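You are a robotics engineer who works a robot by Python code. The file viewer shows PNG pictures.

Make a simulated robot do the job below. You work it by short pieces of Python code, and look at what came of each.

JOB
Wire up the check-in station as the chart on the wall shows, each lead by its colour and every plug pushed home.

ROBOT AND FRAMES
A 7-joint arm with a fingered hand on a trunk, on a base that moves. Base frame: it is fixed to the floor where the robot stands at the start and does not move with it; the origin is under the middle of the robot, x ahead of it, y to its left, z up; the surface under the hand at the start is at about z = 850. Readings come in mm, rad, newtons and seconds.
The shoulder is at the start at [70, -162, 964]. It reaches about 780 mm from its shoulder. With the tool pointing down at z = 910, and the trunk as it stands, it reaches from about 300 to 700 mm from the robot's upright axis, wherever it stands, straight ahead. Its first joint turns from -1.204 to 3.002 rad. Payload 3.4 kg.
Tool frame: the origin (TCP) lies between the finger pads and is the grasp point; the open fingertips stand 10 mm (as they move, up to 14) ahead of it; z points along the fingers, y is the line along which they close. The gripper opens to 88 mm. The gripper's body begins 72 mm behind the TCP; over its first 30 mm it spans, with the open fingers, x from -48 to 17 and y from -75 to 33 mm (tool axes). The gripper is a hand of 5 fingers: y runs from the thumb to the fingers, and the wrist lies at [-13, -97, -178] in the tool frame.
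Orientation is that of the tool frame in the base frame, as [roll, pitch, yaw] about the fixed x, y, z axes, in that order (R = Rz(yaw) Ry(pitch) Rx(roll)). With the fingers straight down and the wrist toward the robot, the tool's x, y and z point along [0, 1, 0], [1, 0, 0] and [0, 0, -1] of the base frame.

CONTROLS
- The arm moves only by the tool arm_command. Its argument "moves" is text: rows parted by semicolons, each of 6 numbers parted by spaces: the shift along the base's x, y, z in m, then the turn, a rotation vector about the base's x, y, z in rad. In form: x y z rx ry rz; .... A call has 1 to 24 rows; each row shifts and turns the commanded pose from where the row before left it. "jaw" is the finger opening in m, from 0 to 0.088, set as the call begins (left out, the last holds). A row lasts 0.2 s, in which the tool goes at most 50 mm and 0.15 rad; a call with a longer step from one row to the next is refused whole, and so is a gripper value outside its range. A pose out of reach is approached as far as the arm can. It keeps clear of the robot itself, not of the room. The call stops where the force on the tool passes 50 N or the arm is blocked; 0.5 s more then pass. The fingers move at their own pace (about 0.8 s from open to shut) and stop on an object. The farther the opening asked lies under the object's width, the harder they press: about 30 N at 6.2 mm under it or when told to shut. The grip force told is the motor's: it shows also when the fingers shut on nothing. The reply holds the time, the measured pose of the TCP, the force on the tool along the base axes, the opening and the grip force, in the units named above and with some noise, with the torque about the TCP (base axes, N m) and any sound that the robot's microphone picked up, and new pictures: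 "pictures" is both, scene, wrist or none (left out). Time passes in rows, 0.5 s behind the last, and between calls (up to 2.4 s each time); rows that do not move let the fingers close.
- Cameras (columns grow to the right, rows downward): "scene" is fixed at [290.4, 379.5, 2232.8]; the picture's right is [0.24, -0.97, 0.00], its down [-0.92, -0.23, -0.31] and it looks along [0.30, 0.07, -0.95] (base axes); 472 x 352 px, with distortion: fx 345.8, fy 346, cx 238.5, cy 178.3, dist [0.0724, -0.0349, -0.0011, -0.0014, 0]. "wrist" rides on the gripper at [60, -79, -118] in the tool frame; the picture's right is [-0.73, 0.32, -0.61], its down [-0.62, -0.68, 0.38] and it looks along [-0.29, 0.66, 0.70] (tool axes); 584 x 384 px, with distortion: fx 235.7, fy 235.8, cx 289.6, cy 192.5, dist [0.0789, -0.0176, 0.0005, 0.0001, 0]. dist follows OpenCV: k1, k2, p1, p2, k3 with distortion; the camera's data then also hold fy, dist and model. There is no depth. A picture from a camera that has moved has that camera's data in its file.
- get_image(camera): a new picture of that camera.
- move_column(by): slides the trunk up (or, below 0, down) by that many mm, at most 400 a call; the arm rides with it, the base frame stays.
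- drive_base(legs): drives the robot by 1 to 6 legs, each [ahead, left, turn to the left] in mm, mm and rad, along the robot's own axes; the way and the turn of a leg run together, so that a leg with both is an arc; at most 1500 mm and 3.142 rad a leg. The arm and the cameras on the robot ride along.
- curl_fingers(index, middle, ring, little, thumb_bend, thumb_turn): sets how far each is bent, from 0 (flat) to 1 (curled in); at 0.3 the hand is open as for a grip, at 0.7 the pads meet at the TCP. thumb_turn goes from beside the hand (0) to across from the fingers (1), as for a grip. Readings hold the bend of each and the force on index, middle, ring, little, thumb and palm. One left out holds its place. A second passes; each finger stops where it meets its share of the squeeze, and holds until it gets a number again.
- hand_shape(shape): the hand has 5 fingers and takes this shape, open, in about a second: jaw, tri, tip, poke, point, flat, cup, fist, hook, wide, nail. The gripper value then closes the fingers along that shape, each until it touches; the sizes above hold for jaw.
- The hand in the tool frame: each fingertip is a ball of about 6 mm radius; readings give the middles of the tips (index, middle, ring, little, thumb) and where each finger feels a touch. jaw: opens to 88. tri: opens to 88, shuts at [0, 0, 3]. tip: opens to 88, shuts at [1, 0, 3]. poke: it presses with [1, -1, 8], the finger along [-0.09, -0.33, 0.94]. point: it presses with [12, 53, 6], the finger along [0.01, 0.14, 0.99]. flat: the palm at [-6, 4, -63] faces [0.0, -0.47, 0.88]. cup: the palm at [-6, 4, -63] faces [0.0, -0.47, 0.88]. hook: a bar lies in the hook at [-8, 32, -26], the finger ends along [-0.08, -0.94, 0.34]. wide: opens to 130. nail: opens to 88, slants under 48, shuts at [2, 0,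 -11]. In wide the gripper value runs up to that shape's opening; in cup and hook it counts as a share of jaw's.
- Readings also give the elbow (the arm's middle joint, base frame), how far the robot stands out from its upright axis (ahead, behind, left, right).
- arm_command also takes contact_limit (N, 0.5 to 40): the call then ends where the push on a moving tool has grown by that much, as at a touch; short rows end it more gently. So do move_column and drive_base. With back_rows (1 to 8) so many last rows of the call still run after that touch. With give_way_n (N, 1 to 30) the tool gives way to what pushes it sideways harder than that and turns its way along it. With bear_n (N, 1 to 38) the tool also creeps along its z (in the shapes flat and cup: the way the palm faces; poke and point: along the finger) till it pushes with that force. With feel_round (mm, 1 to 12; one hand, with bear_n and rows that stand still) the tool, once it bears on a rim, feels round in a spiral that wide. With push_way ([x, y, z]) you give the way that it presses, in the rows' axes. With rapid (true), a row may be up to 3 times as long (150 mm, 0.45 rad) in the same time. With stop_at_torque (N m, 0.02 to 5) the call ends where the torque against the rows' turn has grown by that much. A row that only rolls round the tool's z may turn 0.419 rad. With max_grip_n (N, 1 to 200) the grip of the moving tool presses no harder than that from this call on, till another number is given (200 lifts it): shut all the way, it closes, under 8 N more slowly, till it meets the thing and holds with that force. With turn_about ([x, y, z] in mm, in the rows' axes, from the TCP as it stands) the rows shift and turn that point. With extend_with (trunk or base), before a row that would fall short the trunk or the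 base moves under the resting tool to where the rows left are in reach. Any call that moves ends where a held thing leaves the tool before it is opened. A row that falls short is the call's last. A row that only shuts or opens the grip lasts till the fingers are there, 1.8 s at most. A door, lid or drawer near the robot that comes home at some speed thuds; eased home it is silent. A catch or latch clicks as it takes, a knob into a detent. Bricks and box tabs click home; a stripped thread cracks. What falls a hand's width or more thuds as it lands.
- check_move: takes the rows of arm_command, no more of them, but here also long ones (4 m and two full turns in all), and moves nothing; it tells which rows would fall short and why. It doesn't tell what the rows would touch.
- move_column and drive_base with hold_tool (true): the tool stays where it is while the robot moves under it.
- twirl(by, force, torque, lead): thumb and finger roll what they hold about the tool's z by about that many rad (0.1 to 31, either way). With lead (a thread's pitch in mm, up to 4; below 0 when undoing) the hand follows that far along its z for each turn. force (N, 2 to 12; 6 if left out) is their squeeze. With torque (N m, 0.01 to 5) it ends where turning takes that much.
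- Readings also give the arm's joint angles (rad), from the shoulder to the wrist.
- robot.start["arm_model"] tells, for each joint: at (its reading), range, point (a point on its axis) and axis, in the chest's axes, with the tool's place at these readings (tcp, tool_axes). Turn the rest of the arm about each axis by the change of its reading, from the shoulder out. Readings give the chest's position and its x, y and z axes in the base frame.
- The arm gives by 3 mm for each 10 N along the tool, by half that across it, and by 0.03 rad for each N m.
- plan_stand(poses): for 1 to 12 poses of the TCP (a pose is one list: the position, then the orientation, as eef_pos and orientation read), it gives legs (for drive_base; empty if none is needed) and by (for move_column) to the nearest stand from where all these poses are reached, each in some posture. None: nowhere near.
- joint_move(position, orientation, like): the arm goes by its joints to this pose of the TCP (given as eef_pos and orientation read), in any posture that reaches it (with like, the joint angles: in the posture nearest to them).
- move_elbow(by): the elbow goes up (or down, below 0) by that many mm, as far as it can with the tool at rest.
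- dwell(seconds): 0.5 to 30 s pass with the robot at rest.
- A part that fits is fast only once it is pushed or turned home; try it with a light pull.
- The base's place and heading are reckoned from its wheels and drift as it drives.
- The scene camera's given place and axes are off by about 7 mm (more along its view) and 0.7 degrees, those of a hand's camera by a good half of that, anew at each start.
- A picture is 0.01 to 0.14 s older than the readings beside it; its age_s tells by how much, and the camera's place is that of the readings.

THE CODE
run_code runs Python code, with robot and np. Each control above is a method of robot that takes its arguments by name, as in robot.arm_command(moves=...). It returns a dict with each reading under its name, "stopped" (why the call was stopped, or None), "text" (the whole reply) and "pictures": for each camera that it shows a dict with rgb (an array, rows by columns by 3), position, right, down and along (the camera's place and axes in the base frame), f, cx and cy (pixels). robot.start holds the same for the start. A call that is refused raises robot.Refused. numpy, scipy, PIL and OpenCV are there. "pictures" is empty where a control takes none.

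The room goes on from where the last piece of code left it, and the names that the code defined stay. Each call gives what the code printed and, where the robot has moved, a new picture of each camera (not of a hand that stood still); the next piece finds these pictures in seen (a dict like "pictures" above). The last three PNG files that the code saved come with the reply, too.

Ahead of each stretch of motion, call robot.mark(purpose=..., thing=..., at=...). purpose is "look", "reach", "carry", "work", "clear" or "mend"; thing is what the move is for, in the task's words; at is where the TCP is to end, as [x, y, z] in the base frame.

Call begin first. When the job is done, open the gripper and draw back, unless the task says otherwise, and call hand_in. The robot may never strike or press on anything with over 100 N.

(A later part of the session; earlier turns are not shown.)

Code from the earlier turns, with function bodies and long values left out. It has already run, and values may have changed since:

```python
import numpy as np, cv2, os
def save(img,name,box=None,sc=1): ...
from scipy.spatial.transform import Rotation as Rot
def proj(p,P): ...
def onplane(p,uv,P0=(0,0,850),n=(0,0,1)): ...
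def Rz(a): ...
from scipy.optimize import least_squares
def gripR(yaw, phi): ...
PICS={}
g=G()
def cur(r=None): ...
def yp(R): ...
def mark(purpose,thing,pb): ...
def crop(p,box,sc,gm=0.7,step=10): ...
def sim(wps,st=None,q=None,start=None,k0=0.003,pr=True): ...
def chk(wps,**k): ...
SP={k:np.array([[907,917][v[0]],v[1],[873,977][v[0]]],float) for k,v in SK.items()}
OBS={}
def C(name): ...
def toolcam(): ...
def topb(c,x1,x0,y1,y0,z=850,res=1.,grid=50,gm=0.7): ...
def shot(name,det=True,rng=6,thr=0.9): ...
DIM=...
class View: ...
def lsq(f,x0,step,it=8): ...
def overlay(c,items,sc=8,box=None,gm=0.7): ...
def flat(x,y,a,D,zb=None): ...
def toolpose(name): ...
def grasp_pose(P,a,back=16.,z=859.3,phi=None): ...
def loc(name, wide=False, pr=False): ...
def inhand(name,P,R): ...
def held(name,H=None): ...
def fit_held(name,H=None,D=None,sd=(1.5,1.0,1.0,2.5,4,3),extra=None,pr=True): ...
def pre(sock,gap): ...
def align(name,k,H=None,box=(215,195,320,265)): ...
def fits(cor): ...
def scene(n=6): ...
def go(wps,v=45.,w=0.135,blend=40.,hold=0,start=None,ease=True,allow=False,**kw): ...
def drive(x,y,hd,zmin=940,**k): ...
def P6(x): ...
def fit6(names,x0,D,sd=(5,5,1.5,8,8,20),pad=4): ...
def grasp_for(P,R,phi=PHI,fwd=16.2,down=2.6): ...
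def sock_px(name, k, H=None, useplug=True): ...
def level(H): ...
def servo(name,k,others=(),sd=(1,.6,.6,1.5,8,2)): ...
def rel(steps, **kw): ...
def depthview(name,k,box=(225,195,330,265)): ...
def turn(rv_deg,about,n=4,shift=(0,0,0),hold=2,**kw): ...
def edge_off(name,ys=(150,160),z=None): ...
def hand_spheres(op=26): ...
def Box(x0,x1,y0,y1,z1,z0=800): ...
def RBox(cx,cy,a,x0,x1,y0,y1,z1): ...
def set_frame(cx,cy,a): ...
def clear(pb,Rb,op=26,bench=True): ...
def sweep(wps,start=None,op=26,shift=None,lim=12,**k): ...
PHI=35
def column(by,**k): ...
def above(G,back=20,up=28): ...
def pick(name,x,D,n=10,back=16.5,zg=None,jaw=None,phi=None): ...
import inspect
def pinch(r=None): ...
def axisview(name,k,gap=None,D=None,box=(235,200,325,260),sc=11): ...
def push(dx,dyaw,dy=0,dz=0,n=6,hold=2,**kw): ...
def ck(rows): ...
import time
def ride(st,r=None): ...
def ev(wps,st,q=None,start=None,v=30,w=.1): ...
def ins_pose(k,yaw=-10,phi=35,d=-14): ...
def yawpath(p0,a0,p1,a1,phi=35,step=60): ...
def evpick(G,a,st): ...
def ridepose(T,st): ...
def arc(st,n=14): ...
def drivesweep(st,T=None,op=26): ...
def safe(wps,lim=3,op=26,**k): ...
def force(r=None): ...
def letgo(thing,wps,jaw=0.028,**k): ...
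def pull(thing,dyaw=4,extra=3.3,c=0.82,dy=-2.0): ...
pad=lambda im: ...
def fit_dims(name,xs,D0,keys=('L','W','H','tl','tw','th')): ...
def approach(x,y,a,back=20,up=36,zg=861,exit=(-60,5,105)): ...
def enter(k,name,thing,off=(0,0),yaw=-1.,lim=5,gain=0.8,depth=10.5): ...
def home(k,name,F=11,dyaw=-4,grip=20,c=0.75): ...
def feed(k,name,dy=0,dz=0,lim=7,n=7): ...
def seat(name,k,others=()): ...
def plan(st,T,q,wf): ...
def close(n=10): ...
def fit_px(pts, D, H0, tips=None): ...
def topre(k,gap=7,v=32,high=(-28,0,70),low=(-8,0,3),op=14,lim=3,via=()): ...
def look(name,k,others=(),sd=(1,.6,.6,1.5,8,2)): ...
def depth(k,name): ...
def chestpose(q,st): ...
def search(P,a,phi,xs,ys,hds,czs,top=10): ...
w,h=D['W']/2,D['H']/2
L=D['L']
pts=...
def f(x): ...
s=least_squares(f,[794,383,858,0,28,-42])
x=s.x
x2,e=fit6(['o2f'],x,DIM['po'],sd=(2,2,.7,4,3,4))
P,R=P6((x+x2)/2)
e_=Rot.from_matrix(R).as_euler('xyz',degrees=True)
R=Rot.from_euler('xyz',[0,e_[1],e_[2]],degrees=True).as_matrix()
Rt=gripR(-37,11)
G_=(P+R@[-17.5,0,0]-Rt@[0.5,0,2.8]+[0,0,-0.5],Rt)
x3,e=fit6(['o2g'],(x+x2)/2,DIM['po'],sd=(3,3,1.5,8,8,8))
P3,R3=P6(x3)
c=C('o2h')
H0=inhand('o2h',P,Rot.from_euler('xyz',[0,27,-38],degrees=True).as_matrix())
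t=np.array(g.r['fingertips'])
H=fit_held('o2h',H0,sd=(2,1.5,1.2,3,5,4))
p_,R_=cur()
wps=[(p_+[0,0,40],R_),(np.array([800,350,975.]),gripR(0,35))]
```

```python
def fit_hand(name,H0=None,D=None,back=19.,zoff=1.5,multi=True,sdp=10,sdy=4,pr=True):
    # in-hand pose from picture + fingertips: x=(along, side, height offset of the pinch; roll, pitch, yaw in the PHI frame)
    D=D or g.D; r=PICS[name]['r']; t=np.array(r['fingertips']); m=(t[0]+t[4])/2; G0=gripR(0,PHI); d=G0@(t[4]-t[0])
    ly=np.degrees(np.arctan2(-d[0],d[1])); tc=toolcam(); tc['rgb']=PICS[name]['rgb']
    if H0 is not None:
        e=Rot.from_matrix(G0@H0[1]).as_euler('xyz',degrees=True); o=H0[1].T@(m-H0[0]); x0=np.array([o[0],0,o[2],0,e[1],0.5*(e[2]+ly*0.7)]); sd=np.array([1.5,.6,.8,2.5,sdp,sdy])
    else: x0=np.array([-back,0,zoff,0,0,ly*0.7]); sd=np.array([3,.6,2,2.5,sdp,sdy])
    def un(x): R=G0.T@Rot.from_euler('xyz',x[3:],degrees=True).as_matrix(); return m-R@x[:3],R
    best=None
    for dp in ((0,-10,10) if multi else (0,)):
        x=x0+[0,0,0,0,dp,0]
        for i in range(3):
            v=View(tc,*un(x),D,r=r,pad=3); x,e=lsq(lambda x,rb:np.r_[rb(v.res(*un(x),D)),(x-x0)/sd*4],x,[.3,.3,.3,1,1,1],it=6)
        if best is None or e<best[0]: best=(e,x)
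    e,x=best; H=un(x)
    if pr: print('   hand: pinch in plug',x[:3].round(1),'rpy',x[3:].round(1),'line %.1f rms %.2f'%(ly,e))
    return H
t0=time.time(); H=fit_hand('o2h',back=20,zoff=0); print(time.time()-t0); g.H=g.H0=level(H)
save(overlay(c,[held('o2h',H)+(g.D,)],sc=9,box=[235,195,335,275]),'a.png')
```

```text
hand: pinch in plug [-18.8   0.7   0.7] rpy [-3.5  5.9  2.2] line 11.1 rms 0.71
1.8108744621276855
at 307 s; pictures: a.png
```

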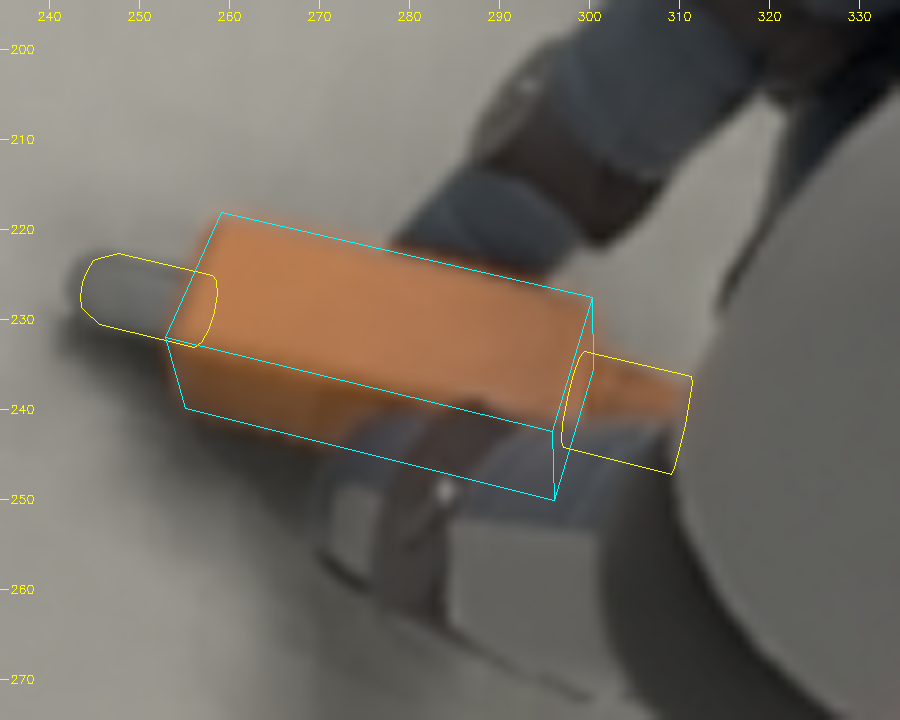

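```python
mark('carry','orange lead plug',[885,314,975])
wps=[(p_+[0,0,35],R_),(np.array([815,340,935.]),gripR(-2,37))]; safe(wps,op=12); go(wps,v=30,blend=20,max_grip_n=9,jaw=0.0)
column(60)
shot('o2i',rng=6); loc('o2i',pr=True); H=fit_hand('o2i',g.H); print(g.r['fingertips'])
save(overlay(C('o2i'),[held('o2i',H)+(g.D,)],sc=9,box=[235,195,335,275]),'a.png')
```

```text
clearance: all over 12
t 308.9 tcp [814.8 337.9 933.9] yaw/tilt/roll [-2.2, 36.8, 0.0] F [-0.3 -0.2  0. ] w 7.0 gf 9.0 q [ 0.14  1.93 -0.92  1.7   0.8  -0.98  3.02] stop: None
     touch: [[1.1, 5.1, 4.2], -, -, -, [0.7, -6.6, 2.0]]
     joints allow a turn about the tool's z of: [0.873, -1.571]
     stops so far: 1, the hardest at 54 N
t 310.3 tcp [814.1 338.2 993.5] yaw/tilt/roll [-2.3, 36.8, 0.0] F [ 0.7 -0.3  0.3] w 7.8 gf 9.1 q [ 0.16  1.92 -0.92  1.7   0.8  -0.99  3.01] stop: None
     touch: [[1.8, 5.2, 3.4], -, -, -, [1.0, -7.3, 1.9]]
     stops so far: 1, the hardest at 54 N
o2i  PU19(-0.2,1.5|0.80) PU12(0.0,1.5|0.55) PU5(-0.2,1.0|0.94) cPOW(0.0,0.2|0.32) cVID(0.0,0.5|0.72) USB1(-0.5,0.0|0.63) sPOW(0.0,0.2|0.98) sVID(-0.5,0.2|0.98) scPOW(-1.0,0.0|0.96) scLAN(-1.0,-0.2|0.88) cam(-1.0,-0.2|0.81)
   loc o2i [-0.  -0.  -0.1] [-0.05 -0.03 -0.05] rms 0.76
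   hand: pinch in plug [-18.9   1.5  -0.8] rpy [-0.3  6.6 -0.2] line 5.6 rms 0.77
[[0.9, 7.6, 3.4], [-7.2, -2.4, -49.2], [-21.9, -3.0, -54.4], [-30.6, -4.4, -58.6], [-0.3, -11.8, 1.8]]
at 310 s; pictures: scene, wrist, a.png
```

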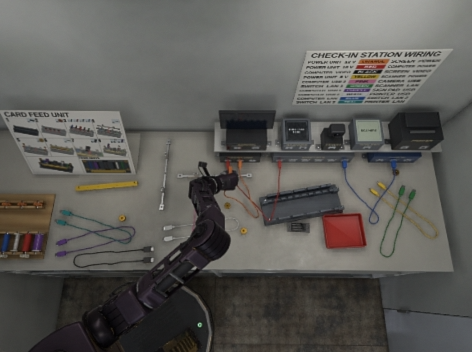

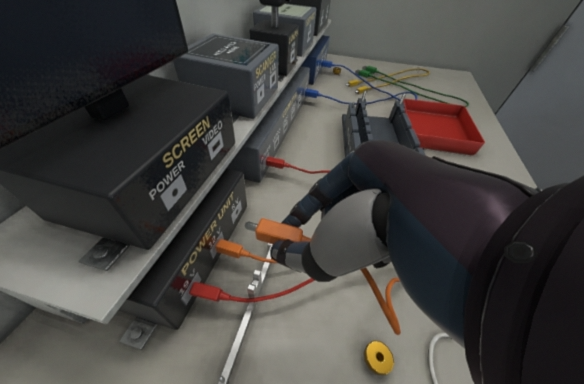

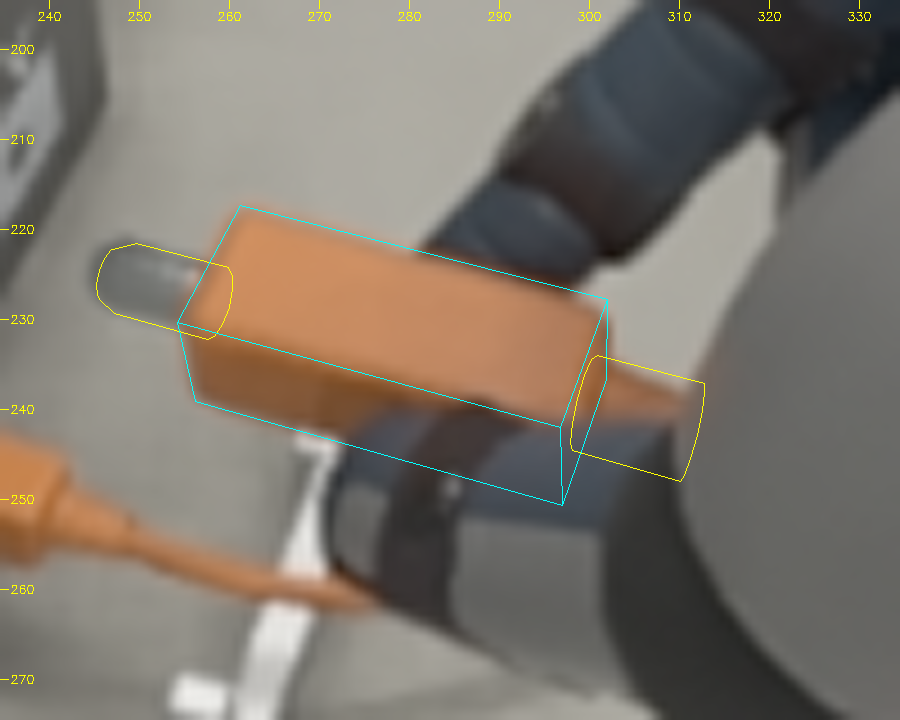

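```python
def mid(r):
    t=np.array(r['fingertips']); m=(t[0]+t[4])/2; T=r.get('touch')
    if T and T[0] is not None and T[4] is not None: m[1]=0.5*m[1]+0.25*(T[0][1]+T[4][1])
    return m,t
src=inspect.getsource(fit_hand).replace("t=np.array(r['fingertips']); m=(t[0]+t[4])/2;","m,t=mid(r);"); exec(src)
H=fit_hand('o2i',g.H,multi=False); g.H=g.H0=level(H)
def look(name,k,others=(),multi=False):
    shot(name,rng=4,thr=0.9); OBS[name]={a:b for a,b in OBS[name].items() if SP[a][2]>900 and a!=k}; loc(name)
    H=g.H=fit_hand(name,g.H0,multi=multi); s=''
    for a in (k,)+tuple(others):
        o=sock_px(name,a,H)
        if o:
            s+=' %s d%s R2 %.2f'%(a,o[1].round(1),o[2])
            if o[2]>0.6: OBS[name][a]=o[0]
    print('  ',s); loc(name,pr=True); return align(name,k,H)
Tp=pre('sPOW',7); print(Tp[0],yp(Tp[1])); print(chk([Tp,(Tp[0]+[24,0,0],Rz(np.radians(-9))@Tp[1])]))
topre('sPOW',op=10,v=30,high=(-35,8,8),low=(-12,1,1))
save(look('o2j','sPOW',('sVID',)),'a.png'); print(pinch())
```

```text
hand: pinch in plug [-18.9   1.2  -0.6] rpy [-0.7  7.  -0.2] line 5.6 rms 0.75
[883.3069349  313.26831909 972.49876865] (np.float64(0.2), np.float64(42.0), np.float64(-0.0))
every row is in reach
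   pre [883.3 313.3 972.5] (np.float64(0.2), np.float64(42.0), np.float64(-0.0))
   clearance: {'upper': (10, 16, [902.0, 313.0, 972.0])}
t 311.7 tcp [884.8 314.  971.5] yaw/tilt/roll [0.2, 41.9, -0.2] F [ 1.   0.5 -0.2] w 7.3 gf 8.8 q [ 0.24  1.67 -0.83  1.32  0.69 -0.9   2.79] stop: None
     touch: [[1.4, 4.7, 3.2], -, -, -, [-0.2, -7.3, 1.8]]
     joints allow a turn about the tool's z of: [1.222, -1.047]
     stops so far: 1, the hardest at 54 N
o2j  PU19(0.2,3.5|0.57) sPOW(1.2,0.8|0.93) sVID(1.5,0.5|0.94)
   hand: pinch in plug [-19.   1.  -1.] rpy [-0.4  6.9 -0.4] line 5.6 rms 0.99
    sPOW d[-0.1 -0.5] R2 0.92 sVID d[-0.1 -0. ] R2 0.94
   loc o2j [-0.6  0.   0.3] [ 0.05 -0.02  0.01] rms 0.59
   tip - socket [-5.8  1.1 -0.1] rpy [-0.5 -0.1 -0.2]
(array([886.76693412, 316.13763982, 969.75937215]), array([-2.01787593, 19.39547898,  0.32182578]))
at 312 s; pictures: scene, wrist, a.png
```

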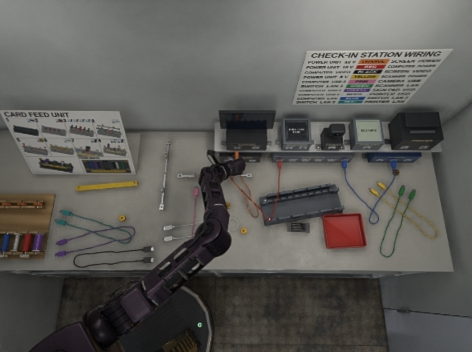

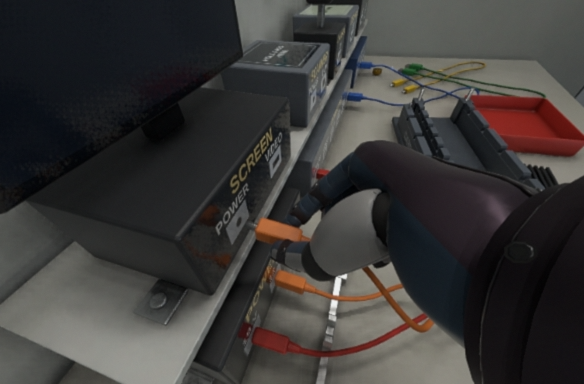

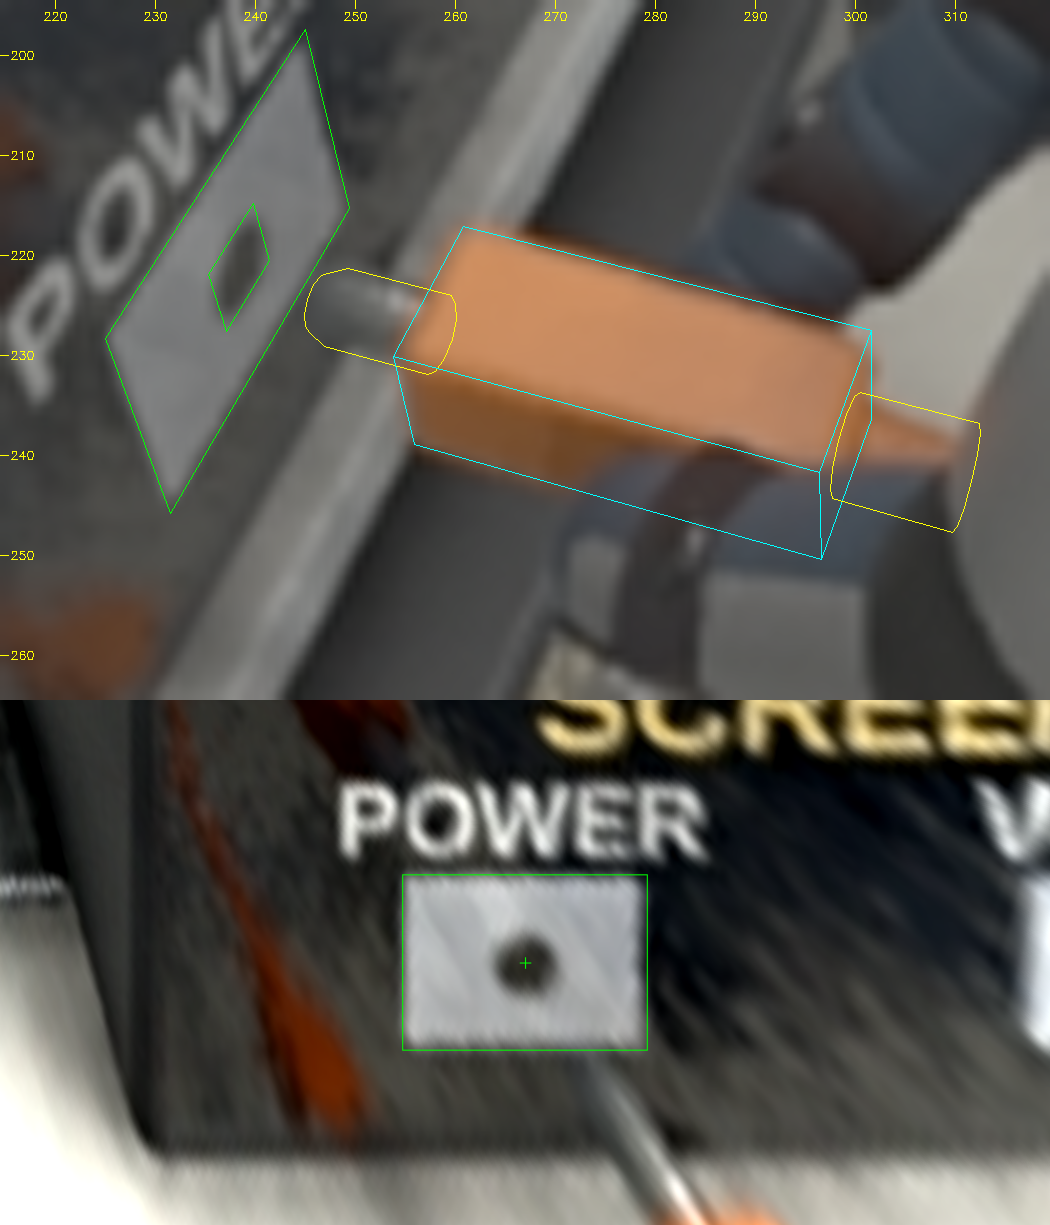

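```python
g.H0=level(g.H)
a=enter('sPOW','o2j','orange lead plug into SCREEN POWER',off=(-0.3,-0.5),yaw=-2.5,gain=0.9,lim=4,depth=8)
dp=g.D['tl']-g.gap
if dp>1.7:
    if dp<4:
        r=push(6,-4,dy=0.6,dz=0,n=4,hold=1,max_grip_n=12,jaw=0.0); a=np.hstack([a,depth('sPOW','o2k')])
    if g.gap<6.3: a=np.hstack([a[:,-720:],home('sPOW','o2l',F=11,dyaw=-5,grip=16)])
save(a,'a.png')
```

```text
corr [ 5.8 -1.4 -0.4] [ 0.   0.  -2.1]
t 314.1 tcp [894.2 312.5 972.5] yaw/tilt/roll [-1.5, 42.0, -0.1] F [-1.1  0.6 -1.1] w 7.3 gf 8.5 q [ 0.27  1.61 -0.77  1.25  0.68 -0.95  2.71] stop: stopped in row 9: the force on the tool changed by as much as was asked; the commanded pose now lies on the row's line, as far along as the tool got
     touch: [[0.9, 4.7, 3.2], -, -, -, [0.7, -6.9, 2.3]]
     joints allow a turn about the tool's z of: [1.047, -1.047]
     stops so far: 1, the hardest at 54 N
     stopped in row 9: the force on the tool changed by as much as was asked; the commanded pose now lies on the row's line, as far along as the tool got
   gap 6.9 depth 3.1 off [-1.1 -0.1] rpy [-1.1  2.7 -1.8] pinch [896.2 314.6 970.8]
t 315.5 tcp [896.5 311.9 971.8] yaw/tilt/roll [-5.8, 42.0, 0.0] F [-7.3 -2.  -0.2] w 7.3 gf 11.9 q [ 0.32  1.54 -0.72  1.2   0.66 -1.06  2.67] stop: None
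     touch: [[7.6, 4.8, 4.2], -, -, -, [0.3, -6.0, 0.6]]
     joints allow a turn about the tool's z of: [1.047, -1.222]
     stops so far: 1, the hardest at 54 N
    [12.2, 0.0, 0.0, 0.1, 11.0, 0.0] [7.5, 8.3, 3.8] [-0.9, -8.5, 2.8] M [ 0.024  0.015 -0.04 ]
   pinch [901.2 311.5 971.6] line 16.5
   gap 4.5 depth 5.5 off [-2.  -1.4] rpy [-6.9  6.4  0.1] pinch [901.2 311.5 971.6]
t 317.9 tcp [903.7 313.3 974.1] yaw/tilt/roll [-11.0, 42.1, -0.2] F [-8.3 -2.5  0.7] w 6.5 gf 16.0 q [ 0.42  1.44 -0.67  1.11  0.58 -1.18  2.61] stop: None
     mean force: [-8.73, -4.84, 0.86]
     touch: [[1.9, 6.4, 3.7], -, -, -, [-5.1, -5.1, 1.4]]
     joints allow a turn about the tool's z of: [0.873, -1.571]
     stops so far: 1, the hardest at 54 N
    [18.3, 0.1, 0.1, 0.1, 15.5, 0.0] [1.3, 8.8, 3.4] [-6.0, -7.7, 1.0] M [ 0.029 -0.007 -0.07 ]
   pinch [903.3 312.8 970.9] line 12.1
at 318 s; pictures: scene, wrist, a.png
```

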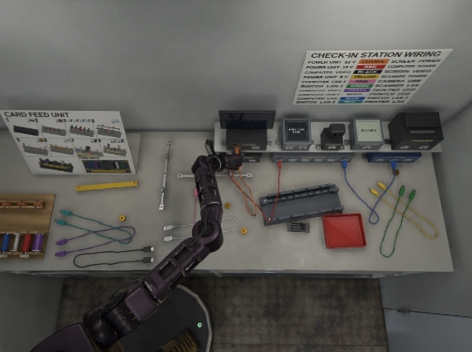

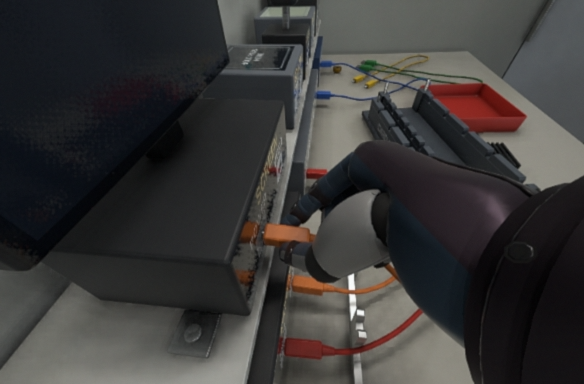

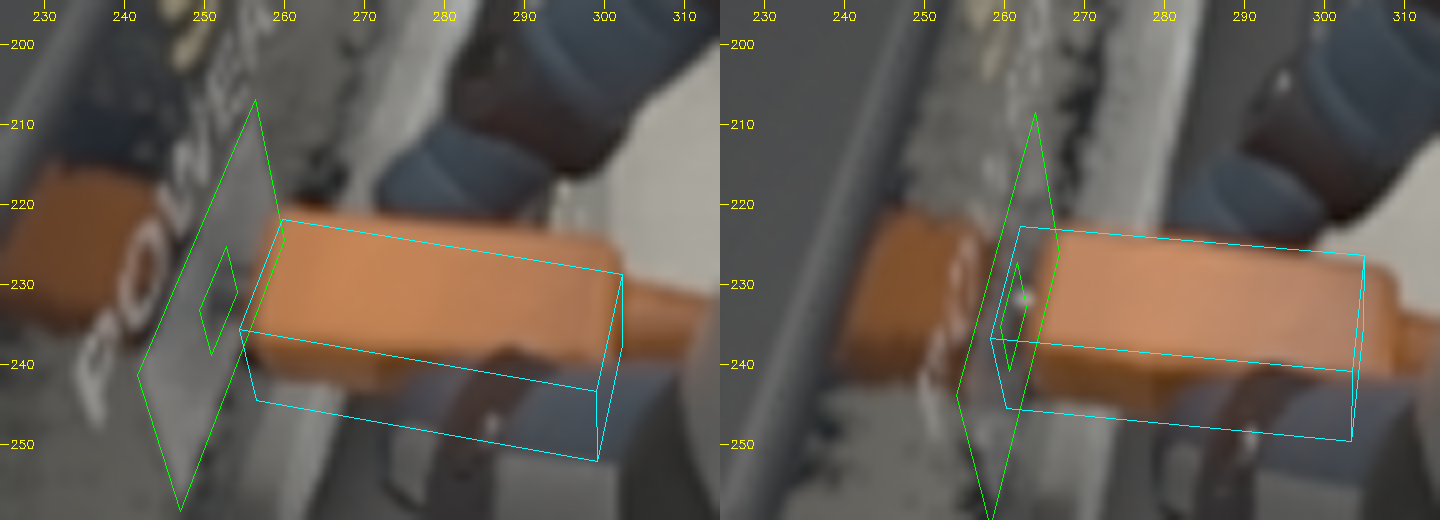

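```python
p_,R_=cur(); Tn=(p_+[5,0,0],Rz(np.radians(-5))@R_); print(chk([Tn])); assert sweep([Tn],op=10)>2
r=push(5,-5,dy=-0.3,dz=-0.3,n=4,hold=2,max_grip_n=15,jaw=0.0)
shot('o2m',det=False); OBS['o2m']={}; PICS['o2m']['nz']=g.nz; save(axisview('o2m','sPOW',0,box=(225,195,315,260),sc=9),'a.png')
```

```text
every row is in reach
   clearance: {'upper': (1, 16, [909.0, 313.0, 974.0])}
Traceback (most recent call last):
  File "code180", line 2, in <module>
    p_,R_=cur(); Tn=(p_+[5,0,0],Rz(np.radians(-5))@R_); print(chk([Tn])); assert sweep([Tn],op=10)>2
                                                                                 ^^^^^^^^^^^^^^^^^^^
AssertionError
at 318 s; pictures: scene, wrist
```

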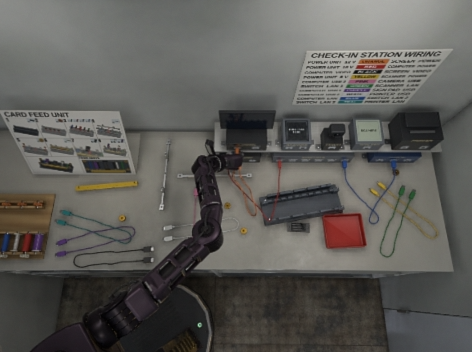

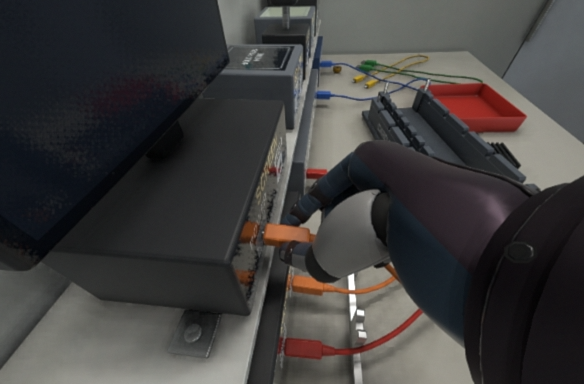

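```python
r=push(5,-5,dy=-0.3,dz=-0.3,n=4,hold=2,max_grip_n=15,jaw=0.0)
shot('o2m',det=False); OBS['o2m']={}; PICS['o2m']['nz']=g.nz; save(axisview('o2m','sPOW',0,box=(225,195,315,260),sc=9),'a.png')
```

```text
t 319.1 tcp [907.1 314.  974.3] yaw/tilt/roll [-16.0, 41.9, -0.2] F [-12.6   0.4   2. ] w 5.2 gf 14.7 q [ 0.52  1.35 -0.64  1.01  0.5  -1.27  2.57] stop: None
     mean force: [-11.86, -3.14, 1.82]
     touch: [[-0.2, 6.0, 4.1], -, -, -, [-6.1, -4.5, 1.5]]
     joints allow a turn about the tool's z of: [0.698, -1.745]
     heard: snap
     stops so far: 1, the hardest at 54 N
    [15.7, 0.0, 0.0, 0.1, 15.3, 0.1] [1.3, 8.8, 3.4] [-7.3, -7.8, 0.7] M [ 0.029  0.034 -0.06 ]
   pinch [906.2 313.7 970.8] line 10.3
at 319 s; pictures: scene, wrist, a.png
```

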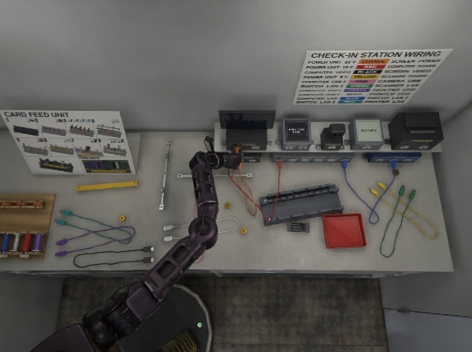

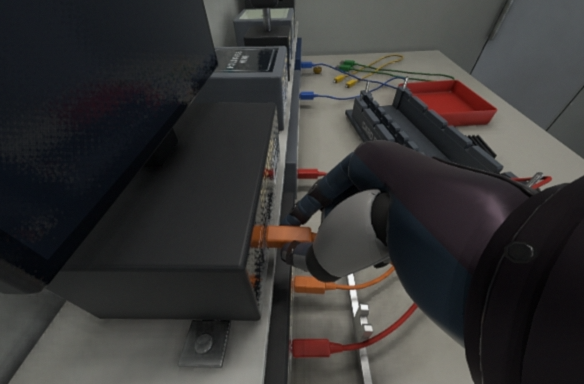

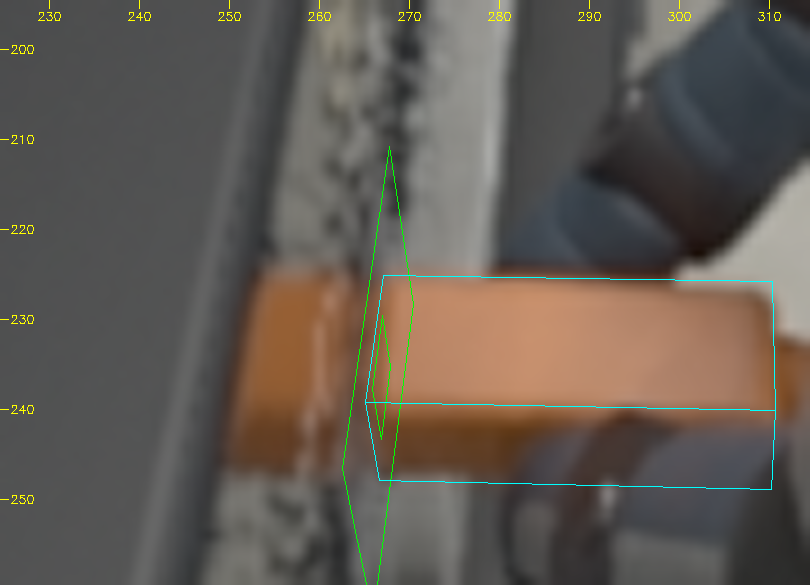

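```python
pull('orange lead plug',dyaw=13,extra=3.3,c=0.85)
p_,R_=cur(); letgo('orange lead plug',[(p_+[-22,0,55],R_)],jaw=0.030)
save(seat('o2n','sPOW'),'a.png')
sc=scene(10); save(topb(sc,900,440,1100,400,z=856,res=0.55),'b.png')
search((540,645),270,28,(150,183),(650,712,780),(60,72,85),(1300,1370,1430),top=14)
```

```text
t 320.7 tcp [902.1 314.  971.2] yaw/tilt/roll [-2.8, 42.3, -0.2] F [ 6.5 -0.9  2.5] w 4.5 gf 15.0 q [ 0.27  1.57 -0.72  1.21  0.66 -0.99  2.68] stop: None
     mean force: [4.81, -0.07, 1.48]
     touch: [[1.2, 4.6, 4.1], -, -, -, [-1.2, -7.2, 2.5]]
     joints allow a turn about the tool's z of: [1.047, -1.047]
     stops so far: 1, the hardest at 54 N
    [15.0, 0.1, 0.0, 0.0, 13.9, 0.0] [0.4, 8.8, 3.8] [-0.8, -10.3, 2.1] M [ 0.02  -0.046  0.   ]
   pinch [904.  314.7 968.9] line 3.3
   PULL 4.7 N, pinch moved -2.2
t 321.5 tcp [899.9 312.6 971.1] yaw/tilt/roll [-2.9, 42.0, -0.0] F [-0.3  1.2  0.1] w 25.8 gf 0.0 q [ 0.27  1.57 -0.72  1.21  0.66 -0.99  2.67] stop: None
     joints allow a turn about the tool's z of: [1.047, -1.047]
     stops so far: 1, the hardest at 54 N
    [0.1, 0.1, 0.0, 0.0, 0.1, 0.1] [0.1, 20.6, 2.7] [-1.5, -21.3, 3.4]
o2n  sPOW(1.5,3.2|0.34) sVID(2.2,2.2|0.91)
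   seat sPOW [-0.4 -1.5 -2.2  1.4 -2.6 -2.8] 0.89
(np.float64(0.34), (183, 650, 60, 1430), array([ 0.81,  0.78, -2.14,  1.07, -0.89,  1.01,  1.1 ]))
(np.float64(0.31), (150, 650, 60, 1430), array([ 0.8 ,  0.76, -2.13,  0.9 , -0.82,  1.11,  0.97]))
(np.float64(0.28), (150, 650, 72, 1370), array([ 0.82,  1.16, -2.09,  1.33, -0.88,  0.98,  1.08]))
(np.float64(0.28), (150, 712, 60, 1430), array([ 0.75,  0.87, -2.16,  1.01, -0.83,  1.01,  0.91]))
(np.float64(0.28), (183, 650, 72, 1370), array([ 0.81,  1.16, -2.09,  1.46, -0.95,  0.9 ,  1.2 ]))
(np.float64(0.28), (183, 712, 60, 1430), array([ 0.76,  0.89, -2.17,  1.17, -0.9 ,  0.92,  1.03]))
(np.float64(0.27), (183, 780, 60, 1370), array([ 0.78,  1.21, -2.14,  1.51, -1.13,  0.88,  1.13]))
(np.float64(0.26), (150, 712, 72, 1370), array([ 0.79,  1.23, -2.22,  1.38, -0.81,  0.87,  0.95]))
(np.float64(0.25), (183, 712, 60, 1370), array([ 0.81,  1.11, -2.02,  1.48, -1.16,  1.  ,  1.26]))
(np.float64(0.25), (183, 712, 72, 1370), array([ 0.79,  1.23, -2.22,  1.51, -0.9 ,  0.78,  1.07]))
(np.float64(0.24), (150, 650, 72, 1430), array([ 0.69,  0.93, -2.16,  0.98, -0.63,  0.98,  0.86]))
(np.float64(0.24), (150, 650, 85, 1300), array([ 0.84,  1.54, -2.15,  1.63, -0.83,  0.9 ,  1.05]))
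(np.float64(0.24), (150, 780, 60, 1430), array([ 0.66,  0.97, -2.17,  1.05, -0.81,  0.93,  0.8 ]))
(np.float64(0.24), (183, 650, 72, 1430), array([ 0.71,  0.95, -2.16,  1.14, -0.7 ,  0.88,  0.97]))
at 322 s; pictures: scene, wrist, a.png, b.png
```

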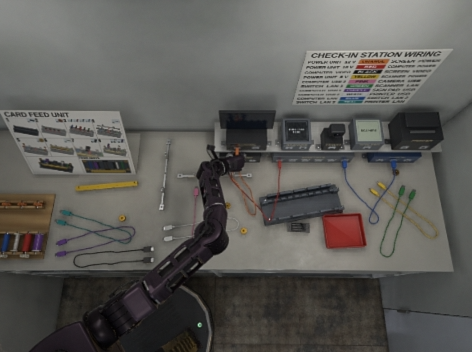

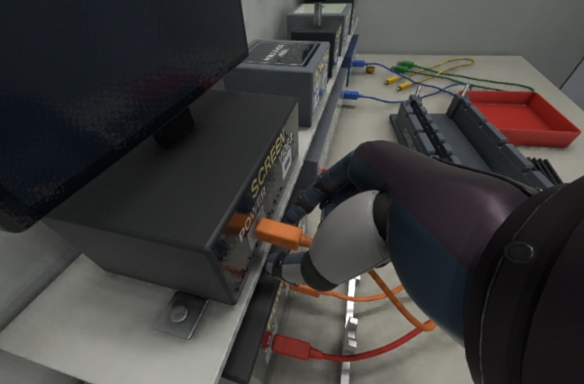

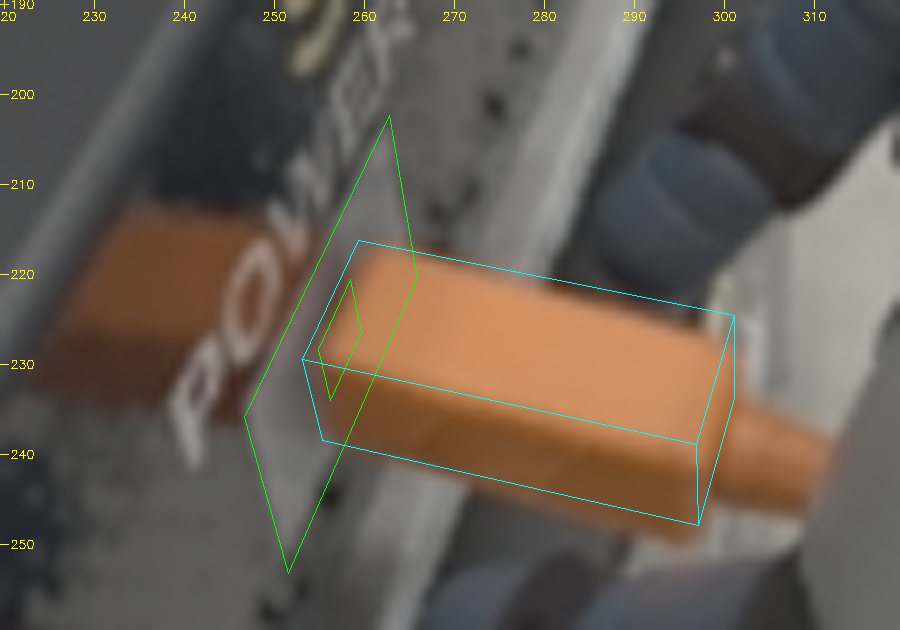

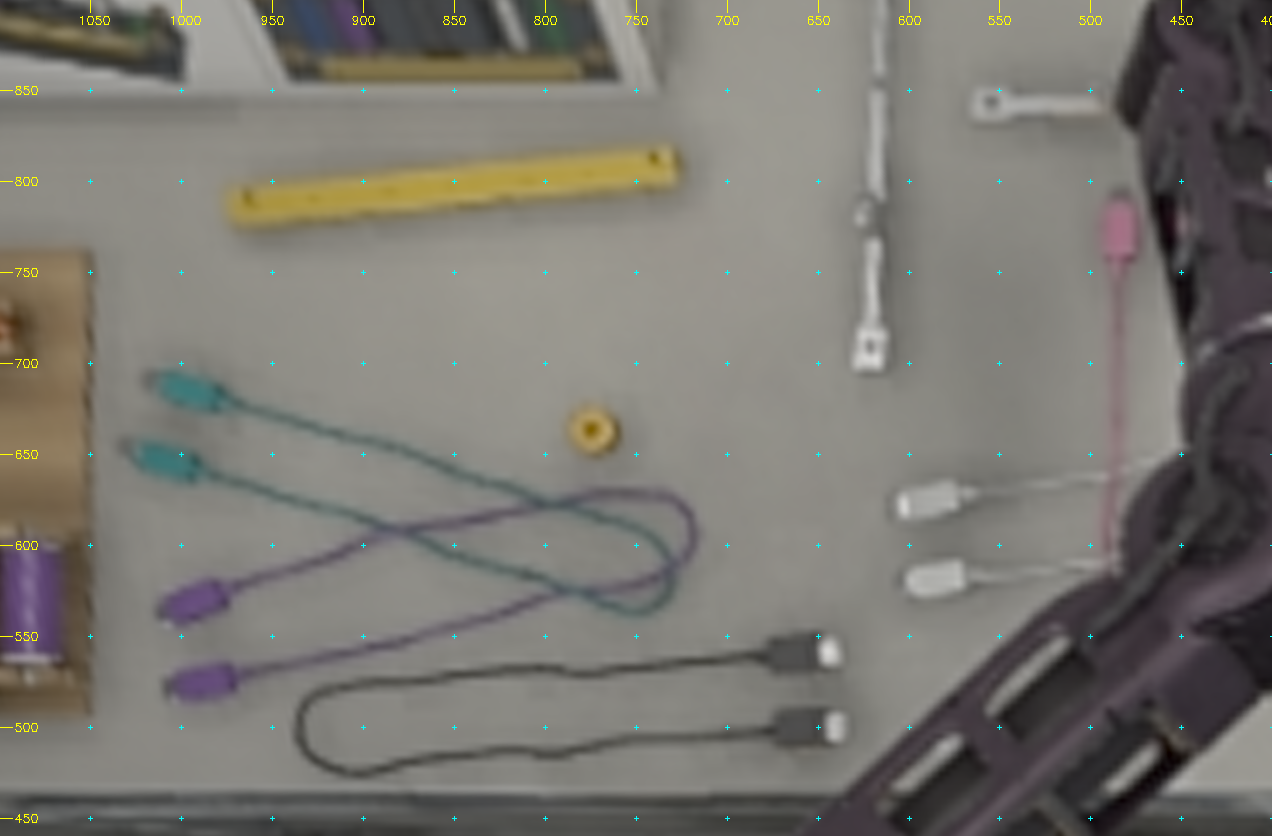

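```python
p_,R_=cur(); st=(175,712,66); T=(np.array([720,745,1010.]),gripR(78,32)); T0=ridepose(T,st); print(T0[0],yp(T0[1]))
ex=[(p_+[-12,0,28],R_),(np.array([820,335,1030.]),gripR(8,36)),T0]; safe(ex); sim(ex)
G=grasp_pose([541,650,0],272,20,861,30); A=above(G,8,38)
mark('reach','black lead plug',G[0]); go(ex,jaw=0.038); column(150); assert drivesweep(st)>20; drive(*st)
shot('k1a',rng=10,thr=0.9); print(OBS['k1a'].keys())
w2=yawpath(cur()[0],yp(cur()[1])[0],A[0]+[0,0,60],272,phi=30,step=50)+[A]; sim(w2+[G]); sweep(w2+[G],op=38); print(chk(w2+[G]))
```

```text
[ 669.10753249  470.74010294 1010.        ] (np.float64(48.6), np.float64(32.0), np.float64(-0.0))
   clearance: {'upper': (12, 16, [900.0, 313.0, 971.0])}
   [888. 313. 999.] err 0.0 marg 0.29 [ 0.24  1.68 -0.75  1.3   0.75 -0.98  2.71] elbow [ 527.  384. 1230.] low 1195.0
   [ 820.  335. 1030.] err 0.0 marg 0.19 [ 0.29  2.03 -1.04  1.7   0.83 -0.8   2.8 ] elbow [ 486.  379. 1324.] low 1230.0
   [ 669.  471. 1010.] err 0.0 marg 0.11 [ 0.81  2.28 -1.57  2.4   0.19 -0.65  2.71] elbow [ 376.  342. 1336.] low 1322.0
t 324.6 tcp [ 670.7  472.3 1010.2] yaw/tilt/roll [48.9, 32.0, -0.0] F [-0.2 -0.7  0.6] w 38.3 gf 0.0 q [ 0.87  2.28 -1.58  2.41  0.25 -0.68  2.63] stop: None
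     joints allow a turn about the tool's z of: [2.618, -6.283]
     stops so far: 1, the hardest at 54 N
t 326.9 tcp [ 669.8  471.6 1160.2] yaw/tilt/roll [48.6, 32.2, 0.0] F [-0.2  0.   0. ] w 38.3 gf 0.1 q [ 0.87  2.28 -1.58  2.41  0.26 -0.68  2.64] stop: None
     stops so far: 1, the hardest at 54 N
   drive: clearance (129, 'sign', 0, [721.0, 724.0, 1160.0]) base x max 179 hand [[670.0, 472.0, 1160.0], [715.0, 616.0, 1160.0], [720.0, 746.0, 1160.0]]
t 328.6 tcp [ 720.4  749.1 1159.8] yaw/tilt/roll [78.3, 32.0, 0.1] F [ 0.8 -0.2 -1.1] w 38.3 gf 0.1 q [ 0.87  2.28 -1.58  2.41  0.26 -0.68  2.63] stop: None
     stops so far: 1, the hardest at 54 N
   stand [ 174.1  710.1   66.4 1358.9]
k1a 
dict_keys([])
   [ 675.  731. 1110.] err 0.0 marg 0.12 [ 1.08  2.27 -1.88  2.06 -0.19  0.23  2.28] elbow [ 518.  460. 1436.] low 1436.0
   [ 630.  714. 1059.] err 0.0 marg 0.30 [ 1.19  2.02 -2.    1.73 -0.38  0.88  1.84] elbow [ 571.  495. 1390.] low 1390.0
   [ 585.  696. 1009.] err 0.0 marg 0.28 [ 1.1   1.73 -1.99  1.67 -0.7   1.14  1.5 ] elbow [ 622.  562. 1359.] low 1359.0
   [540. 678. 959.] err 0.0 marg 0.22 [ 1.01  1.47 -2.    1.87 -1.25  1.19  1.44] elbow [ 645.  626. 1319.] low 1319.0
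   [540. 678. 899.] err 0.0 marg 0.22 [ 0.9   1.29 -2.05  1.66 -1.18  1.05  1.33] elbow [ 646.  664. 1281.] low 1281.0
   [540. 670. 861.] err 0.0 marg 0.36 [ 0.8   1.19 -2.05  1.51 -1.11  0.98  1.24] elbow [ 640.  680. 1254.] low 1254.0
   clearance: all over 12
every row is in reach
at 329 s; pictures: scene, wrist
```

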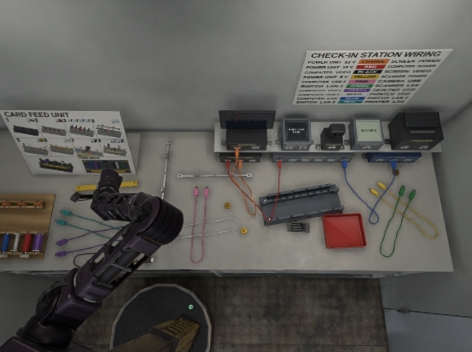

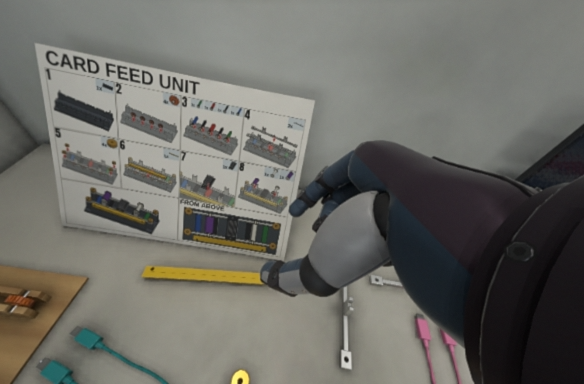

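```python
go(w2,hold=1)
shot('k1b',det=False); c=C('k1b'); save(crop(c,[190,190,330,310],7),'a.png'); print(proj(c,[[541,650,856],[500,646,856]]))
```

```text
t 334.0 tcp [553.  683.1 973.3] yaw/tilt/roll [-101.9, 29.7, -0.0] F [-0.8  1.1  0.8] w 38.3 gf 0.0 q [ 1.04  1.55 -1.98  1.82 -1.09  1.18  1.44] stop: None
     joints allow a turn about the tool's z of: [1.222, -0.873]
     stops so far: 1, the hardest at 54 N
t 335.2 tcp [539.3 677.5 899.5] yaw/tilt/roll [-88.2, 30.1, -0.3] F [-0.1 -0.4  0.4] w 38.3 gf 0.1 q [ 0.95  1.28 -2.12  1.66 -1.16  1.03  1.34] stop: None
     joints allow a turn about the tool's z of: [1.047, -1.745]
     stops so far: 1, the hardest at 54 N
[[245.83411325 249.97256504]
 [262.95016059 211.01756361]]
at 335 s; pictures: scene, wrist, a.png
```

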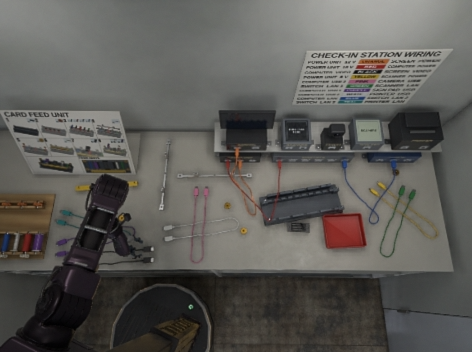

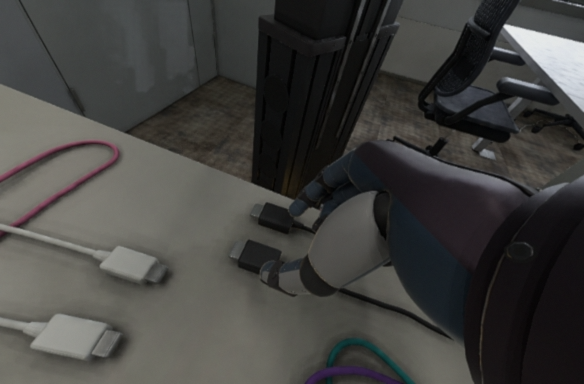

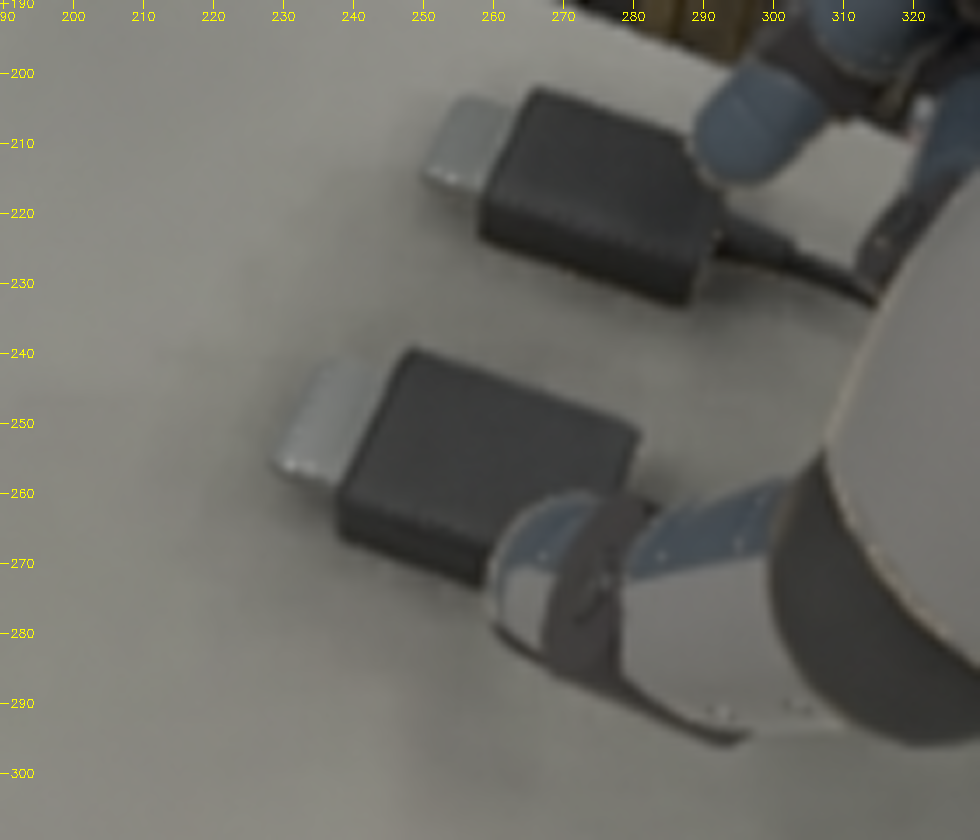

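```python
p1=onplane(c,(243,250),(0,0,860))[0]; p2=onplane(c,(262.5,210),(0,0,860))[0]
xs,Dv=fit_dims('k1b',[[p1[0],p1[1],272],[p2[0],p2[1],271]],dict(DIM['v'],L=28,W=20,H=9,tl=9))
a=overlay(c,[flat(*x,Dv)+(Dv,) for x in xs],sc=7,box=[215,190,315,290])
p1=onplane(c,(151,266),(0,0,858))[0]; p2=onplane(c,(99,337),(0,0,858))[0]
xw,Du=fit_dims('k1b',[[p1[0],p1[1],96],[p2[0],p2[1],98]],dict(DIM['u'],L=28,W=17,H=9,tl=10))
b=overlay(c,[flat(*x,Du)+(Du,) for x in xw],sc=5,box=[20,230,180,370])
save(np.hstack([a,b]),'a.png'); save(crop(c,[290,325,430,384],7),'b.png')
```

```text
[543.9 648.4 274.2 502.3 645.6 274.3  28.6  19.6   9.9   8.1  15.    4.7] rms 0.31
[5.811e+02 5.964e+02 9.470e+01 6.238e+02 6.010e+02 9.990e+01 2.920e+01
 1.650e+01 6.300e+00 8.900e+00 1.140e+01 2.000e-01] rms 0.45
at 335 s; pictures: a.png, b.png
```

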